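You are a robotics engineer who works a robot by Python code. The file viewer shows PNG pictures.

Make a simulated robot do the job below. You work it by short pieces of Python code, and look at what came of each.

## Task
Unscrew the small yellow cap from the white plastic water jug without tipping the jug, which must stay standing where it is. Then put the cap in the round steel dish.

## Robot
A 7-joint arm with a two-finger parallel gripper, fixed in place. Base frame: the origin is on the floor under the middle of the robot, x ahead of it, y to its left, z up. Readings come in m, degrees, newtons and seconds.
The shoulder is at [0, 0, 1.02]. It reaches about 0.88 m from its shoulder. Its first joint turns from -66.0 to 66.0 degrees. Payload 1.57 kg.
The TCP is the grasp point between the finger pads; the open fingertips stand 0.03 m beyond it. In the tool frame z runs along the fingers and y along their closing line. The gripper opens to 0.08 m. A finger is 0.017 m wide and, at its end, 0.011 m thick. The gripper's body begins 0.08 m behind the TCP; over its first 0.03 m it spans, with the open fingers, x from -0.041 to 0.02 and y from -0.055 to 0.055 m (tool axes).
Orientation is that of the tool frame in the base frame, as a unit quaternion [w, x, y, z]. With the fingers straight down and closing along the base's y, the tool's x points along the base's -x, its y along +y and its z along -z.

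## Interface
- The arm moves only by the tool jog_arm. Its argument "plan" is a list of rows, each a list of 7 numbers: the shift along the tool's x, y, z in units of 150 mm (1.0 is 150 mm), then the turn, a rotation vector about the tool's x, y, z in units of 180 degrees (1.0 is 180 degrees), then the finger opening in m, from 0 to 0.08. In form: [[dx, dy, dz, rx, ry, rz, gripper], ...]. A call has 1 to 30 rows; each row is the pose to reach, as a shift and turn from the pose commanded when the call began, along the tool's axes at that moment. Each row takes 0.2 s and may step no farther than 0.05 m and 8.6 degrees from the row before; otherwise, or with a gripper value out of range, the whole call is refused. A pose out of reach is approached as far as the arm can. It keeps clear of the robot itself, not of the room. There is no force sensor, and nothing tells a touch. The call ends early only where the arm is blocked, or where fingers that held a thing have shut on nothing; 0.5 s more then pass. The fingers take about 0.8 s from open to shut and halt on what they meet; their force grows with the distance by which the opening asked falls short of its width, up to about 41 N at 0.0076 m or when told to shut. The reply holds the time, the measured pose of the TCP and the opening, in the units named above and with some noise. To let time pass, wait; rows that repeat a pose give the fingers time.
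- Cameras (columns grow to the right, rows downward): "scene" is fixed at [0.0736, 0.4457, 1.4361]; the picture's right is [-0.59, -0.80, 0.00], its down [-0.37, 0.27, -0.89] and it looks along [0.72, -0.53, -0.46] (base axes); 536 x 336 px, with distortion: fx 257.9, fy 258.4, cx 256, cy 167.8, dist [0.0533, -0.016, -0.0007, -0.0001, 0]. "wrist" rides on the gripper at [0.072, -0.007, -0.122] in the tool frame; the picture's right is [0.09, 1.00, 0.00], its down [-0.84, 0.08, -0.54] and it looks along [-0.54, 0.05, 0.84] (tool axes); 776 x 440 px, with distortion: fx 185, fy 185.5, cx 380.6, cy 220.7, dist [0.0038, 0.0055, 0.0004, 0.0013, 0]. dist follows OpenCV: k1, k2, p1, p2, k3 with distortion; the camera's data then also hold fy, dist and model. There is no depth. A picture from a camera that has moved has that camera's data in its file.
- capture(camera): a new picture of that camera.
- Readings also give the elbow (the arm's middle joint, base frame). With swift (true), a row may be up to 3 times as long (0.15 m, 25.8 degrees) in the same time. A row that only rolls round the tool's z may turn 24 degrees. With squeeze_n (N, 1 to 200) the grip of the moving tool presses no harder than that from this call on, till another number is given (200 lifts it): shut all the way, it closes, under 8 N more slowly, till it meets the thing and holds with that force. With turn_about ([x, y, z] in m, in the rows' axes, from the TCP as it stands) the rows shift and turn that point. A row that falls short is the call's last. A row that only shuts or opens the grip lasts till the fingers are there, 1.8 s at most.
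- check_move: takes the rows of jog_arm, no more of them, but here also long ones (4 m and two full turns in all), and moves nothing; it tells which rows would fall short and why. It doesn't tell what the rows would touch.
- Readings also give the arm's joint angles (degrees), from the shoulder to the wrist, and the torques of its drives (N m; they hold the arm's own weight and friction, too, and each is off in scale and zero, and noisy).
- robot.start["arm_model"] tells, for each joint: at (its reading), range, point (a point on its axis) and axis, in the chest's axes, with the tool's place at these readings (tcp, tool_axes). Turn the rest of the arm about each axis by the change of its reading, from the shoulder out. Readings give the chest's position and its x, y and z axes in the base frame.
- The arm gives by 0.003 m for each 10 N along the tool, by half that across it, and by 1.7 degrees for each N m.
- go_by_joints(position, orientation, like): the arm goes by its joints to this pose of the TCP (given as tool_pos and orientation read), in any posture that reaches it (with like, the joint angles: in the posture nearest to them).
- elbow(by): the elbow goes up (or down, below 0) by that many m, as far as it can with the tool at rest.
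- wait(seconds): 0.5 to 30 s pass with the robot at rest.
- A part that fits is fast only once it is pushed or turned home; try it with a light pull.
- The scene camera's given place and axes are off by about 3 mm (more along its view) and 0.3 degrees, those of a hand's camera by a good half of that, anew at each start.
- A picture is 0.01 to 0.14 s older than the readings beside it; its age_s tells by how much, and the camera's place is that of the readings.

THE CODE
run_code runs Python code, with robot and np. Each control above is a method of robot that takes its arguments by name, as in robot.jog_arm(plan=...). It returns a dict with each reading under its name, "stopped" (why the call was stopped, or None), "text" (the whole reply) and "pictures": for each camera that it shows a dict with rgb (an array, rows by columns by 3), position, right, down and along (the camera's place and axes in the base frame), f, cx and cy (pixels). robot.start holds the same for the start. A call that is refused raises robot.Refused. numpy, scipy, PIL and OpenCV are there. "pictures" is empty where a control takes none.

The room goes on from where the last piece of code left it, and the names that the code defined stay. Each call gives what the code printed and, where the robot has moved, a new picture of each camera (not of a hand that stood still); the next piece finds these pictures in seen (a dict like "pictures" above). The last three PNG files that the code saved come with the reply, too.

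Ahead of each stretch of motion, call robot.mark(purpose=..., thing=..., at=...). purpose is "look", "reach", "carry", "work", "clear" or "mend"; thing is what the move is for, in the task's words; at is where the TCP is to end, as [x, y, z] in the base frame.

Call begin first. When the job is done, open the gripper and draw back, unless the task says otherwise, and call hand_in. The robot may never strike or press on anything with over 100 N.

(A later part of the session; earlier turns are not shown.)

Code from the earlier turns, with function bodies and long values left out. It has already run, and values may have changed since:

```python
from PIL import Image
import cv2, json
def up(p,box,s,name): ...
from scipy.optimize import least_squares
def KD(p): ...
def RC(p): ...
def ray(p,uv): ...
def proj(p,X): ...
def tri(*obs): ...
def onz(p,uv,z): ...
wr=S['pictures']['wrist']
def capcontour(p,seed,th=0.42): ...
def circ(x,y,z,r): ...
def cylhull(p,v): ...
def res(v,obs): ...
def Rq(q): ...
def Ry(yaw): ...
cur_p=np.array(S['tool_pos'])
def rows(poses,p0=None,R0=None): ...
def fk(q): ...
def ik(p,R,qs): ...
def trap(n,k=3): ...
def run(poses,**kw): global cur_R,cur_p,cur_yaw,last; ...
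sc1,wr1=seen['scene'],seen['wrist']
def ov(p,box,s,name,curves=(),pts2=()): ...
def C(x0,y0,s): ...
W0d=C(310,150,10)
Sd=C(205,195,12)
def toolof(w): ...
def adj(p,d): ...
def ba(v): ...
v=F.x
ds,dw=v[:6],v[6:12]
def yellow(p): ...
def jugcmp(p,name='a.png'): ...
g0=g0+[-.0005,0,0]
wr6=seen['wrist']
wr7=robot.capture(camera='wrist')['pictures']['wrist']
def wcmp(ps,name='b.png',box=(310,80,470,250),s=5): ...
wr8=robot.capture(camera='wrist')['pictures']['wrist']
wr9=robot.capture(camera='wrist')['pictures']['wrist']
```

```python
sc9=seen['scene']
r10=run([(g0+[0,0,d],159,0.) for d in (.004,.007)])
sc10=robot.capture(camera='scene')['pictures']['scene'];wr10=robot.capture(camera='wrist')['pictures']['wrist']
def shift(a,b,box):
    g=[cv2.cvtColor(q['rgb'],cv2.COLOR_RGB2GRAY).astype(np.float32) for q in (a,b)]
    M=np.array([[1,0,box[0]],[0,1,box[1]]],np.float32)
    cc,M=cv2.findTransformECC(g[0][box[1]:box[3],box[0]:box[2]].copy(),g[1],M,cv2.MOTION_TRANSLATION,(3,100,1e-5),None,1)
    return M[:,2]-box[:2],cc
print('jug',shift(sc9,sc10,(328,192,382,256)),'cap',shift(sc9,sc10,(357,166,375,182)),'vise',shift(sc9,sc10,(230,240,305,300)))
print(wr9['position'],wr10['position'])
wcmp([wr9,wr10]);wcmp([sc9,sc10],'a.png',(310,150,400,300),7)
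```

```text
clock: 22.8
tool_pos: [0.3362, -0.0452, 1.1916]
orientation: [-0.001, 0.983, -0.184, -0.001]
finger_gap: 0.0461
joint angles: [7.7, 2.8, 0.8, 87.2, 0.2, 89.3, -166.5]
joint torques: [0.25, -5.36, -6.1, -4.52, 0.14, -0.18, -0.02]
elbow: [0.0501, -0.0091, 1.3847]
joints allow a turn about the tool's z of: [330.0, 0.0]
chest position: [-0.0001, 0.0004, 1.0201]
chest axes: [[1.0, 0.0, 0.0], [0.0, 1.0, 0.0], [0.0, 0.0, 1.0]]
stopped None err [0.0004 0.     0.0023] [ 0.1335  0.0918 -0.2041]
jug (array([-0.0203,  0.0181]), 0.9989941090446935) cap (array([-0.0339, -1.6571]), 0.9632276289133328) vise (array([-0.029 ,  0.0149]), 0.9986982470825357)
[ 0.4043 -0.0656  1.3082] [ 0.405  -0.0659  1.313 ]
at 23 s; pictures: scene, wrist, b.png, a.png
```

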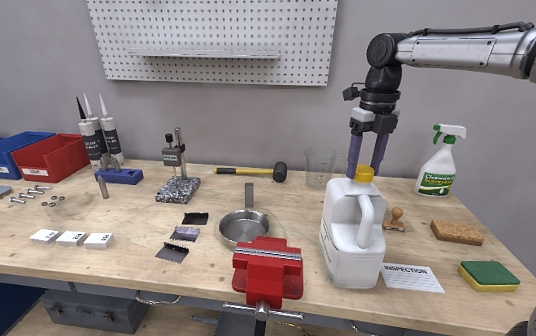

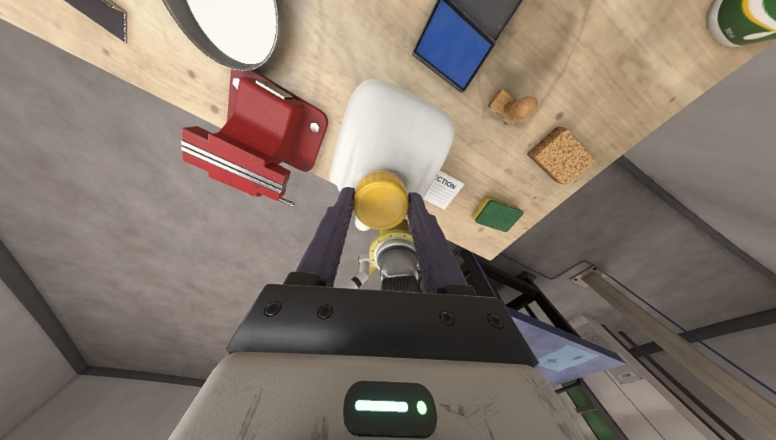

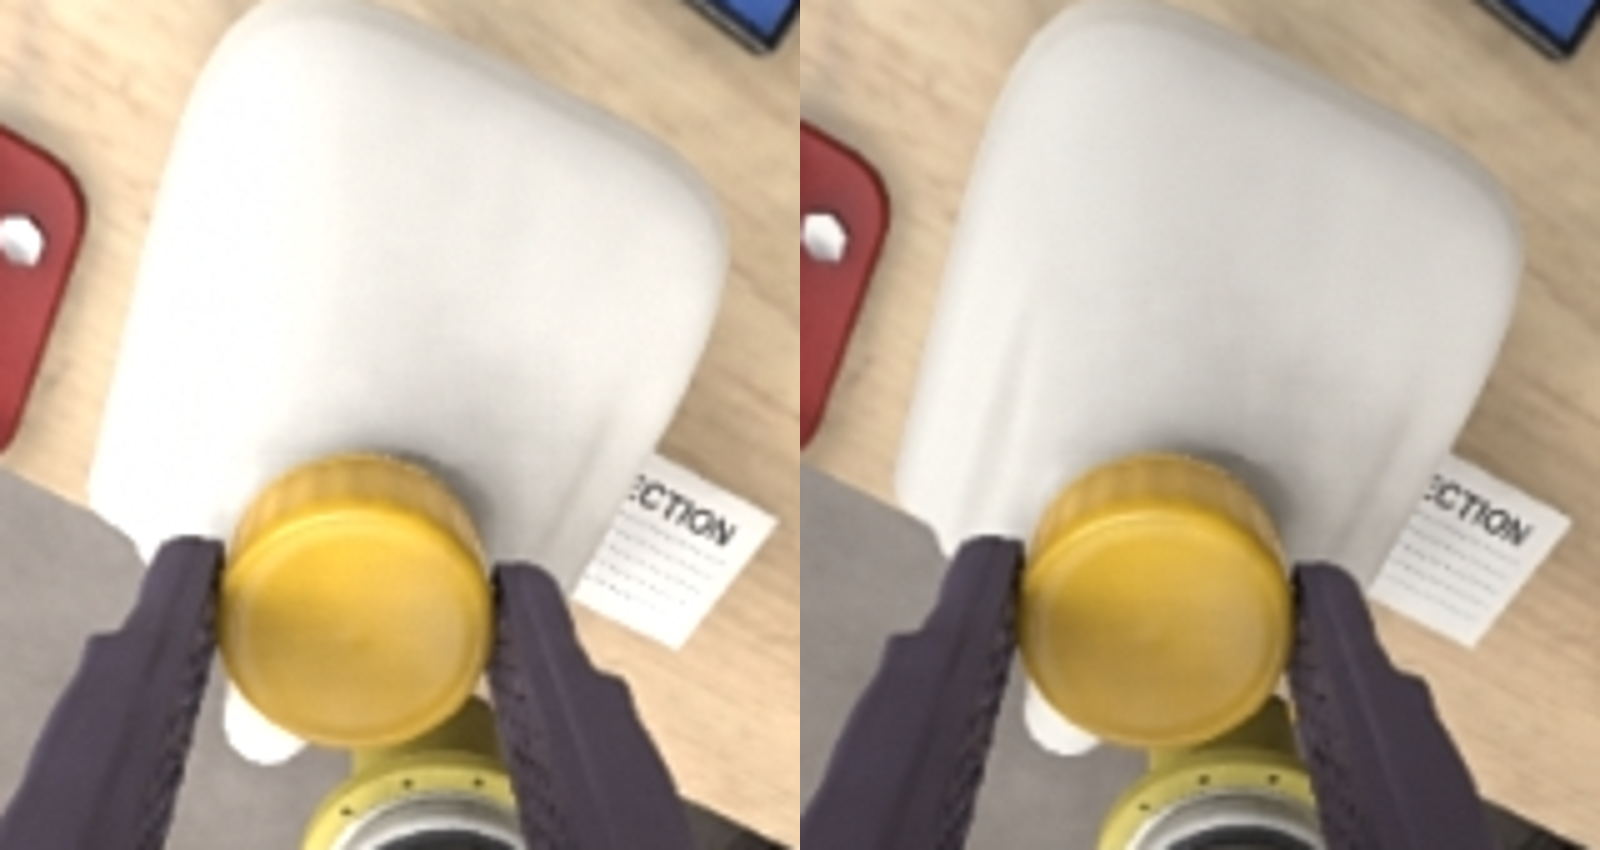

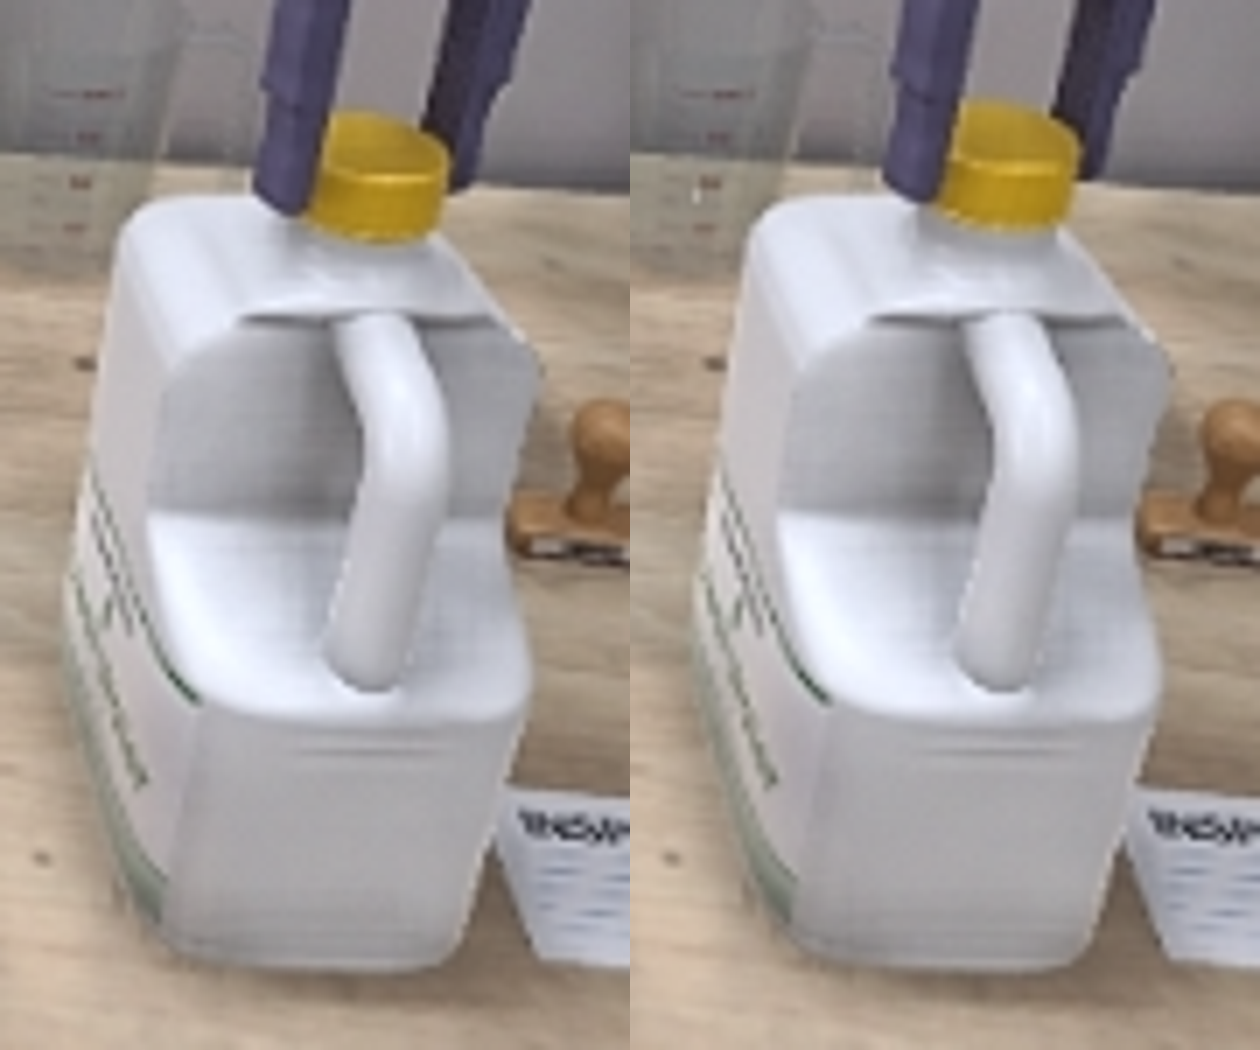

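```python
ws=adj(wr8,dw);ss=adj(sc1,ds);w0=adj(wr,dw)
D=v[20:].reshape(-1,3)[-1];print(D,proj(ws,D))
ov(ws,(470,95,600,255),7,'a.png',[[D]])
up(wr8,(560,150,776,350),5,'b.png');up(sc1,(140,115,290,260),7,'c.png')
```

```text
[0.5724 0.1112 0.916 ] [[520.1238 155.3763]]
at 23 s; pictures: a.png, b.png, c.png
```

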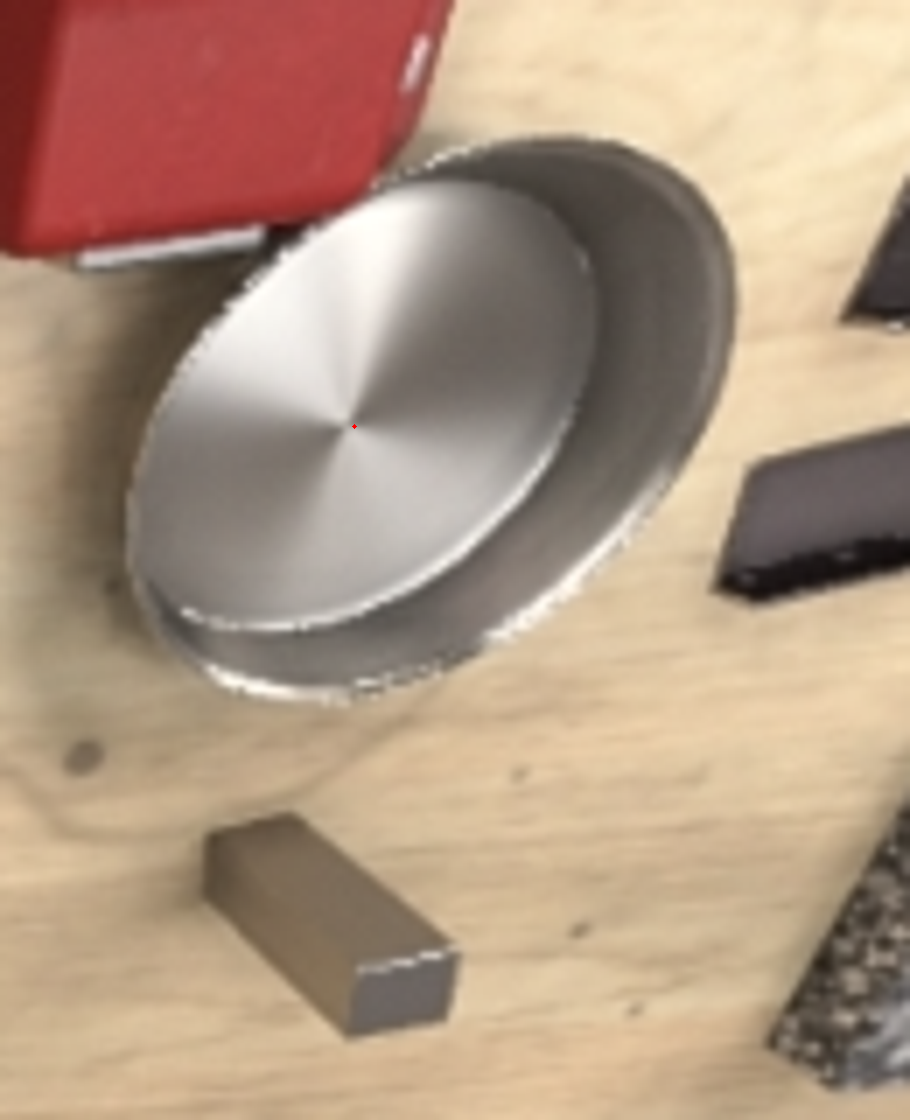

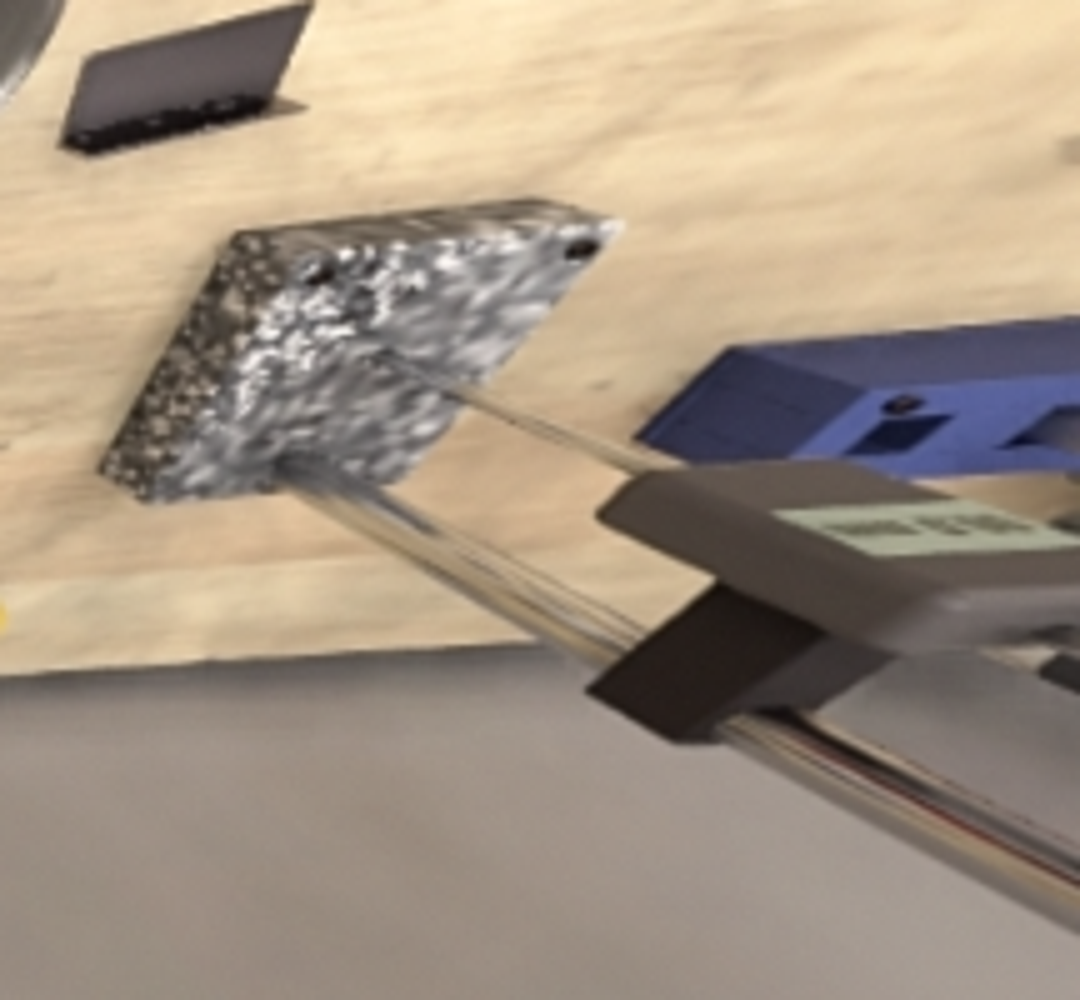

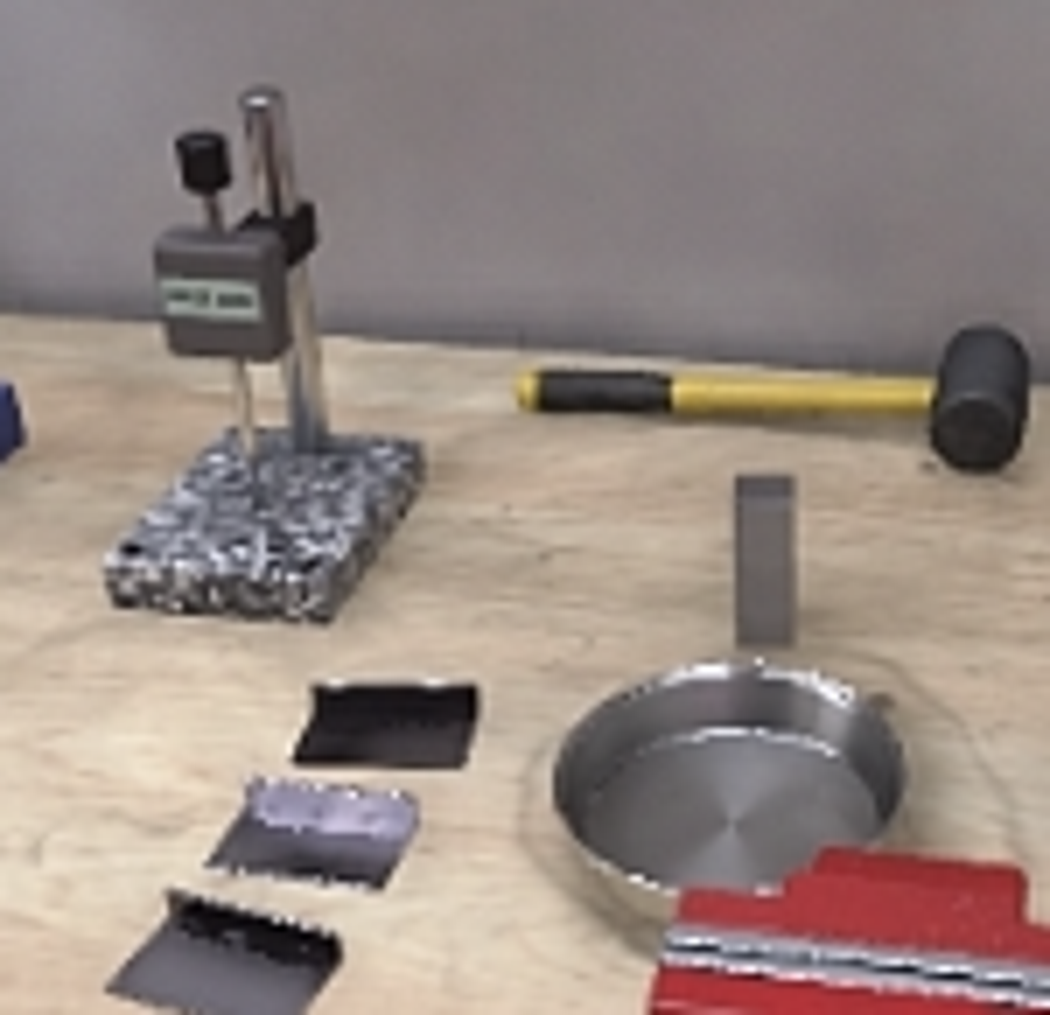

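```python
Wd=C(470,95,7)
print(tri((ws,Wd(350,426)),(ss,Sd(474,455)),(w0,W0d(407,843))))
print('gauge',tri((ws,C(560,150,5)(930,528)),(ss,C(140,115,7)(210,300))))
from scipy.interpolate import PchipInterpolator
p0=cur_p.copy()
W=np.array([p0,p0+[0,0,.008],p0+[0,0,.022],p0+[.003,.001,.036],[.375,-.028,1.228],[.45,.018,1.19],[.525,.075,1.115],[.565,.106,1.04],[.572,.111,.995]])
T=[0,1,2,3,5,7.5,10.5,13,15.5]
sp=PchipInterpolator(T,W);ps=sp(np.linspace(0,15.5,18)[1:])
print(np.linalg.norm(np.diff(np.r_[[p0],ps],axis=0),axis=1))
poses=[(p,159,0.) for p in ps]
ck=robot.check_move(plan=rows([(p,Ry(y),g) for p,y,g in poses]+[((.572,.111,.942),Ry(159),0.)]))['text'];print(ck)
if ck.startswith('every row'):
    robot.mark(purpose='carry',thing='small yellow cap',at=[.572,.111,.948])
    r11=run(poses)
```

```text
(array([0.5726, 0.111 , 0.9153]), [0.0006, 0.0006, 0.0001])
gauge (array([0.895 , 0.1956, 1.0649]), [0.0004, 0.0004])
[0.0071 0.0123 0.0146 0.0097 0.0207 0.0249 0.0356 0.0391 0.0361 0.0379
 0.0371 0.0349 0.0369 0.031  0.021  0.0175 0.0133]
every row is in reach
clock: 26.6
tool_pos: [0.5748, 0.11, 0.9985]
orientation: [-0.001, 0.983, -0.184, -0.001]
finger_gap: 0.0461
joint angles: [-10.8, 46.3, 3.8, 50.4, 0.2, 79.5, -148.0]
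joint torques: [-0.09, -13.16, -9.19, -4.3, 0.03, -0.06, 0.06]
elbow: [0.2885, 0.0549, 1.2432]
joints allow a turn about the tool's z of: [320.0, -20.0]
chest position: [-0.0001, 0.0004, 1.0201]
chest axes: [[1.0, 0.0, 0.0], [0.0, 1.0, 0.0], [0.0, 0.0, 1.0]]
stopped None err [ 0.0028 -0.001   0.0035] [ 0.1335  0.0918 -0.2041]
at 27 s; pictures: scene, wrist
```

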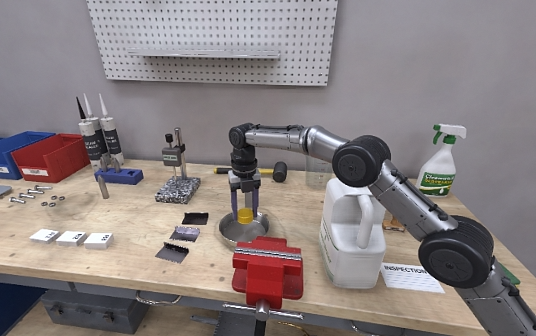

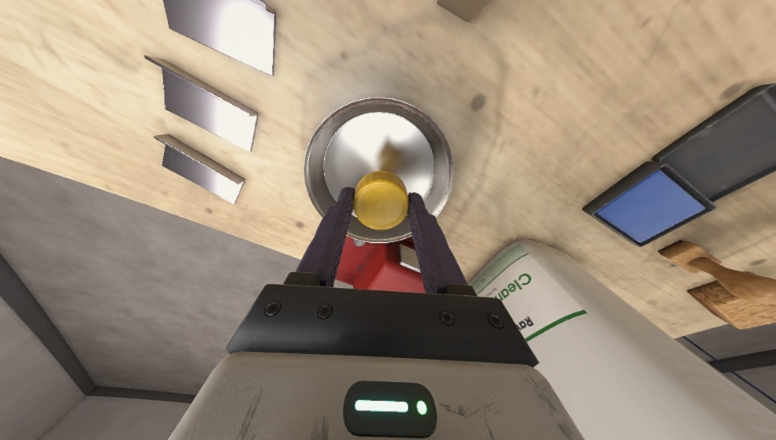

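```python
wr11,sc11=seen['wrist'],seen['scene'];w11=adj(wr11,dw)
print(toolof(wr11)[0],toolof(wr9)[0],toolof(wr6)[0])
pp=[Wd(*u) for u in [(190,612),(280,628),(400,590),(500,510),(570,410),(597,320),(560,218),(460,180)]]
for zf in (.908,.912,.916):
    P=np.array([onz(ws,u,zf) for u in pp]);f=least_squares(lambda a:np.hypot(P[:,0]-a[0],P[:,1]-a[1])-a[2],[.57,.11,.06]);print(zf,f.x)
ov(w11,(295,85,465,255),7,'a.png',[[D],circ(f.x[0],f.x[1],.916,f.x[2])])
q,e1,e2=ik(np.array([.573,.111,.946]),Ry(159),np.array(last['joint angles']));print(q)
up(sc11,(200,110,480,310),5,'b.png')
```

```text
[0.573  0.1088 0.9994] [ 0.335  -0.0457  1.1862] [ 0.3361 -0.0458  1.185 ]
0.908 [0.5755 0.1124 0.0637]
0.912 [0.5726 0.1113 0.063 ]
0.916 [0.5697 0.1103 0.0624]
[ -10.9613   46.1792    7.7936   54.8227   -0.0079   71.1991 -148.0413]
at 27 s; pictures: a.png, b.png
```

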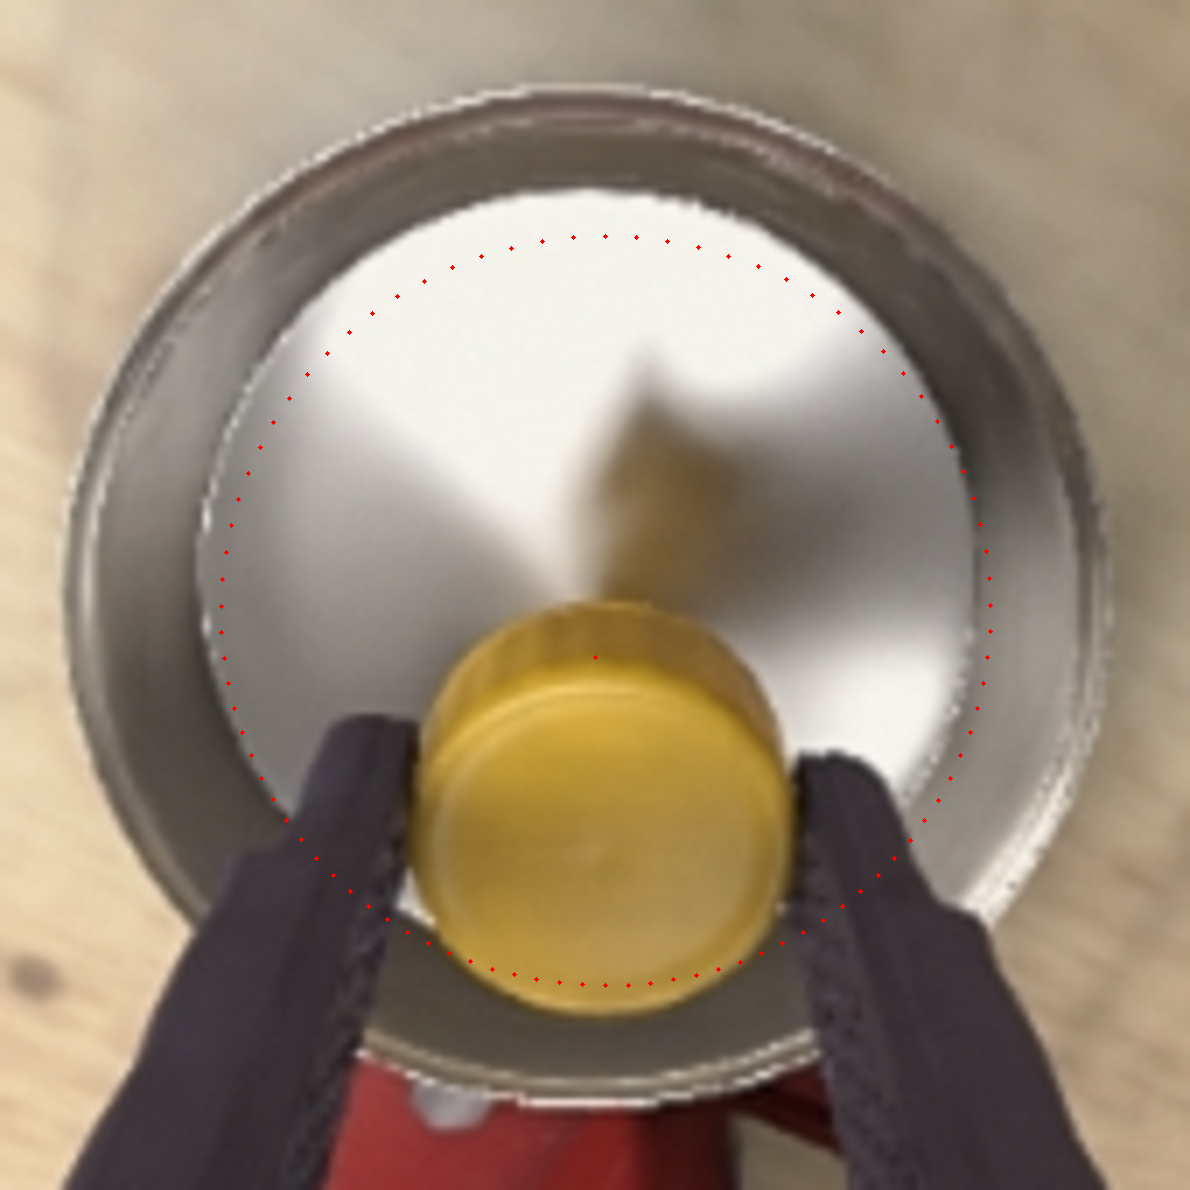

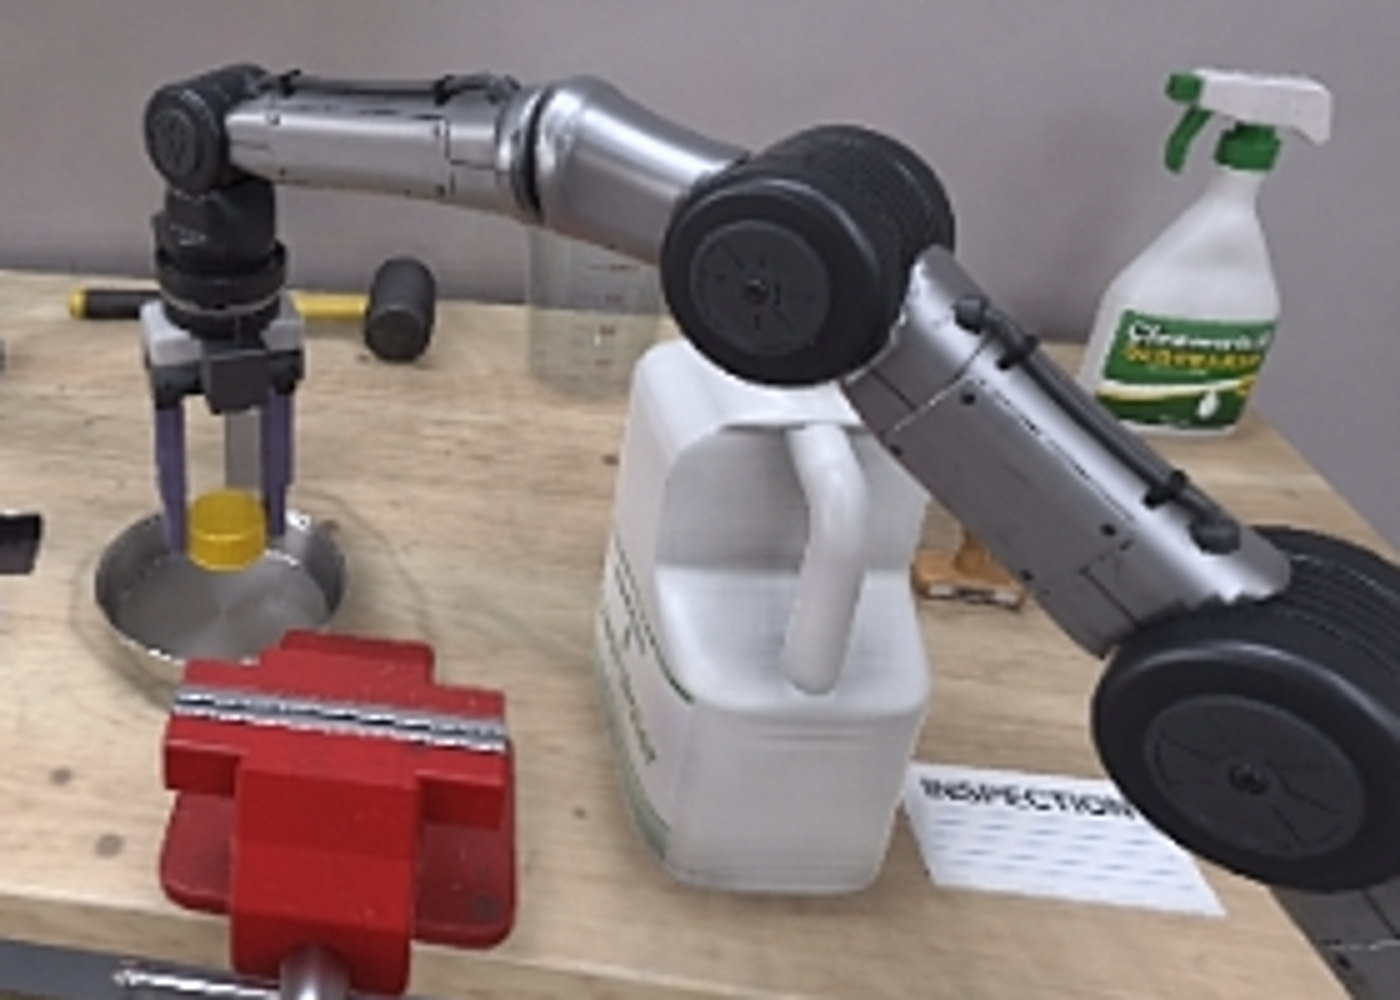

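```python
We=C(295,85,7)
qq=[We(*u) for u in [(590,189),(400,235),(262,372),(200,560),(230,720),(420,918),(800,255),(935,410),(978,580),(945,745)]]
def e(a):
    P=np.array([onz(ws,u,a[2]) for u in pp]+[onz(w11,u,a[2]) for u in qq]);return np.hypot(P[:,0]-a[0],P[:,1]-a[1])-a[3]
f=least_squares(e,[.575,.112,.91,.063]);print(f.x,f.fun.std())
print('knot',tri((ws,Wd(84,757)),(w11,(478,102)),(ss,C(140,115,7)(882,702))))
print('centre',tri((ws,Wd(350,426)),(ss,Sd(474,455)),(w11,proj(w11,f.x[:3])[0])))
c=capcontour(sc11,(245,215),.42);f2=least_squares(lambda a:res([a[0],a[1],a[2],.0228,.0231],[(ss,c)]).tolist()+[((a[0]-.574)*.83-(a[1]-.1095)*.56)*1e4],[.574,.11,.987],x_scale=.001);print(f2.x)
```

```text
[0.5739 0.1118 0.9097 0.0639] 0.0005734034486714739
knot (array([ 0.6143, -0.0032,  0.9013]), [0.0017, 0.0012, 0.0019])
centre (array([0.5744, 0.1109, 0.9135]), [0.001, 0.0011, 0.0009])
[0.5724 0.1072 0.9883]
at 27 s; pictures: none, as the robot has not moved
```

```python
robot.mark(purpose='carry',thing='small yellow cap',at=[.574,.111,.942])
r12=run([((.572,.1115,z),159,0.) for z in (.987,.973,.959,.949,.943,.940,.938)])
```

```text
clock: 28.3
tool_pos: [0.575, 0.1111, 0.9481]
orientation: [-0.002, 0.983, -0.185, 0.0]
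finger_gap: 0.0461
joint angles: [-10.9, 46.6, 7.5, 54.1, 0.3, 71.9, -148.0]
joint torques: [1.48, -4.87, -4.03, -2.23, -0.54, -1.22, 0.0]
elbow: [0.2946, 0.0546, 1.2336]
joints allow a turn about the tool's z of: [320.0, -20.0]
chest position: [-0.0004, 0.0004, 1.0201]
chest axes: [[1.0, 0.0, 0.0003], [0.0, 1.0, 0.0], [-0.0003, 0.0, 1.0]]
stopped None err [ 0.003  -0.0004  0.0101] [ 0.2253 -0.0418 -0.3167]
at 28 s; pictures: scene, wrist
```

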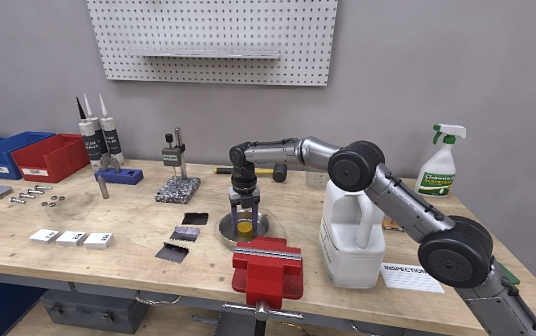

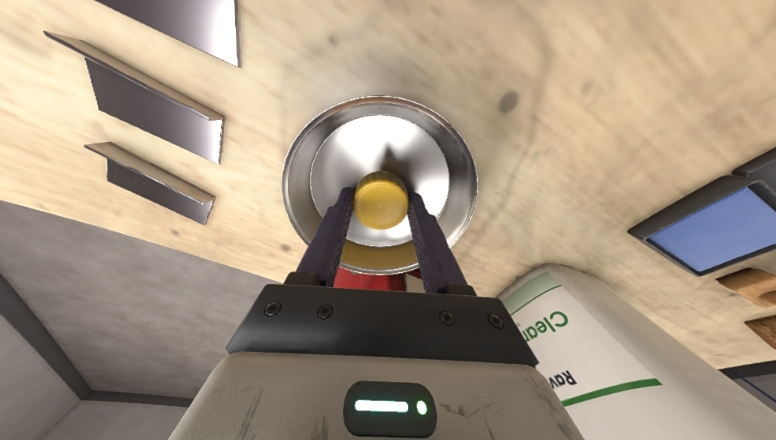

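```python
robot.mark(purpose='clear',thing='small yellow cap',at=[.55,.11,1.09])
P=[((.572,.1115,.9445),159,0.),((.572,.1115,.9445),159,.07)]
P+=[((x,.1115,z),159,g) for x,z,g in [(.572,.952,.07),(.572,.97,.075),(.571,.998,.08),(.567,1.028,.08),(.56,1.055,.08),(.552,1.076,.08),(.548,1.087,.08)]]
r13=run(P)
sc13=robot.capture(camera='scene')['pictures']['scene'];wr13=robot.capture(camera='wrist')['pictures']['wrist']
wcmp([sc1,sc13],'a.png',(200,140,420,310),4);up(wr13,(300,70,580,280),5,'b.png')
print(shift(sc9,sc13,(328,200,382,256)))
```

```text
clock: 30.8
tool_pos: [0.5481, 0.1089, 1.0904]
orientation: [-0.003, 0.983, -0.185, 0.001]
finger_gap: 0.0798
joint angles: [-11.2, 42.3, -0.6, 46.8, 0.3, 91.3, -147.6]
joint torques: [-0.03, -11.52, -9.06, -4.84, 0.07, 0.13, 0.07]
elbow: [0.2643, 0.0503, 1.2756]
joints allow a turn about the tool's z of: [320.0, -20.0]
chest position: [-0.0001, 0.0004, 1.0201]
chest axes: [[1.0, 0.0, 0.0], [0.0, 1.0, 0.0], [0.0, 0.0, 1.0]]
stopped None err [ 0.0001 -0.0026  0.0034] [ 0.3171 -0.1753 -0.3167]
(array([-0.2292, -0.2996]), 0.9474876028276303)
at 31 s; pictures: scene, wrist, a.png, b.png
```

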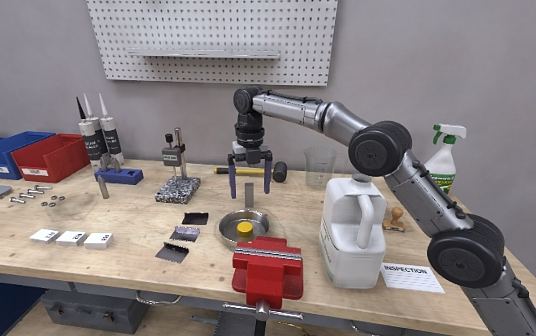

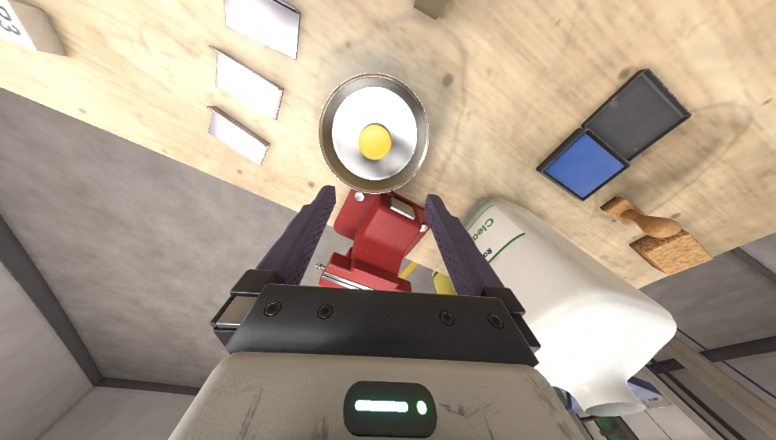

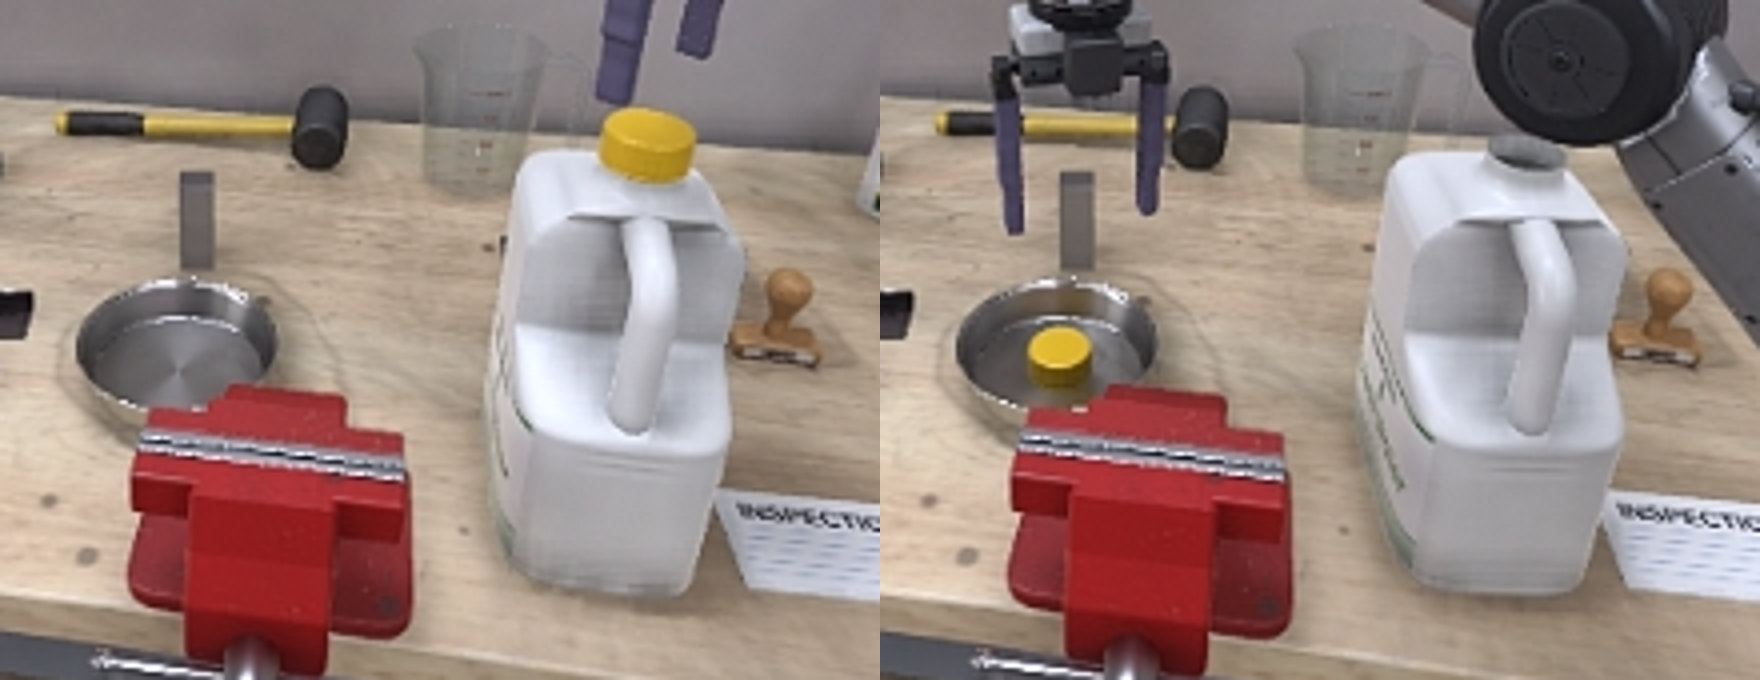

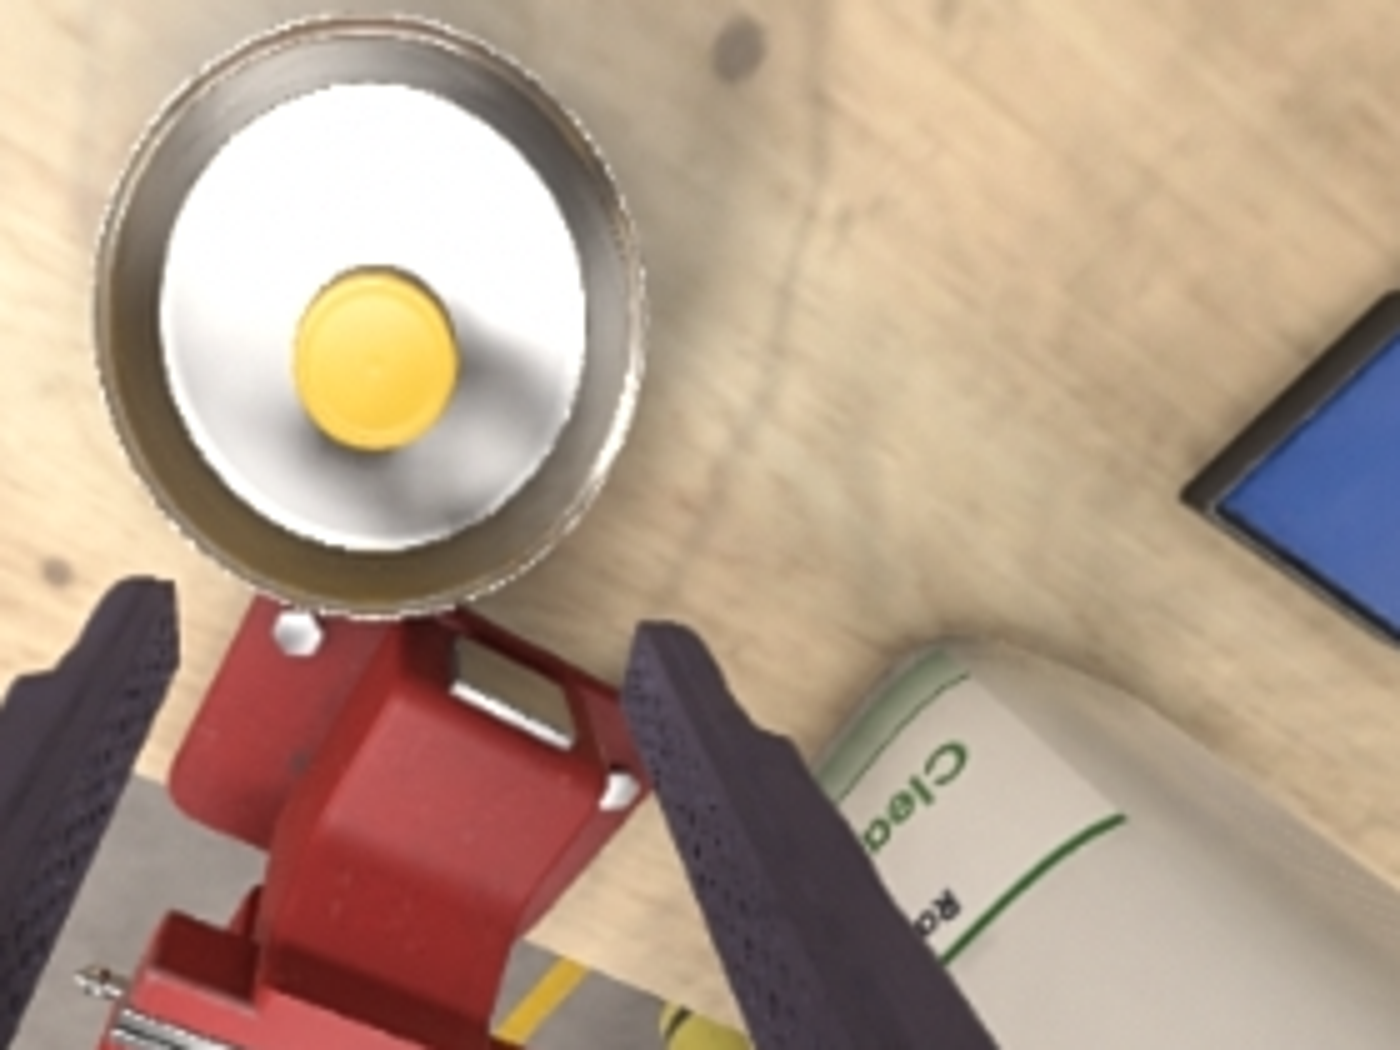

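Request:
hand_in()

```text
Handed in.
```

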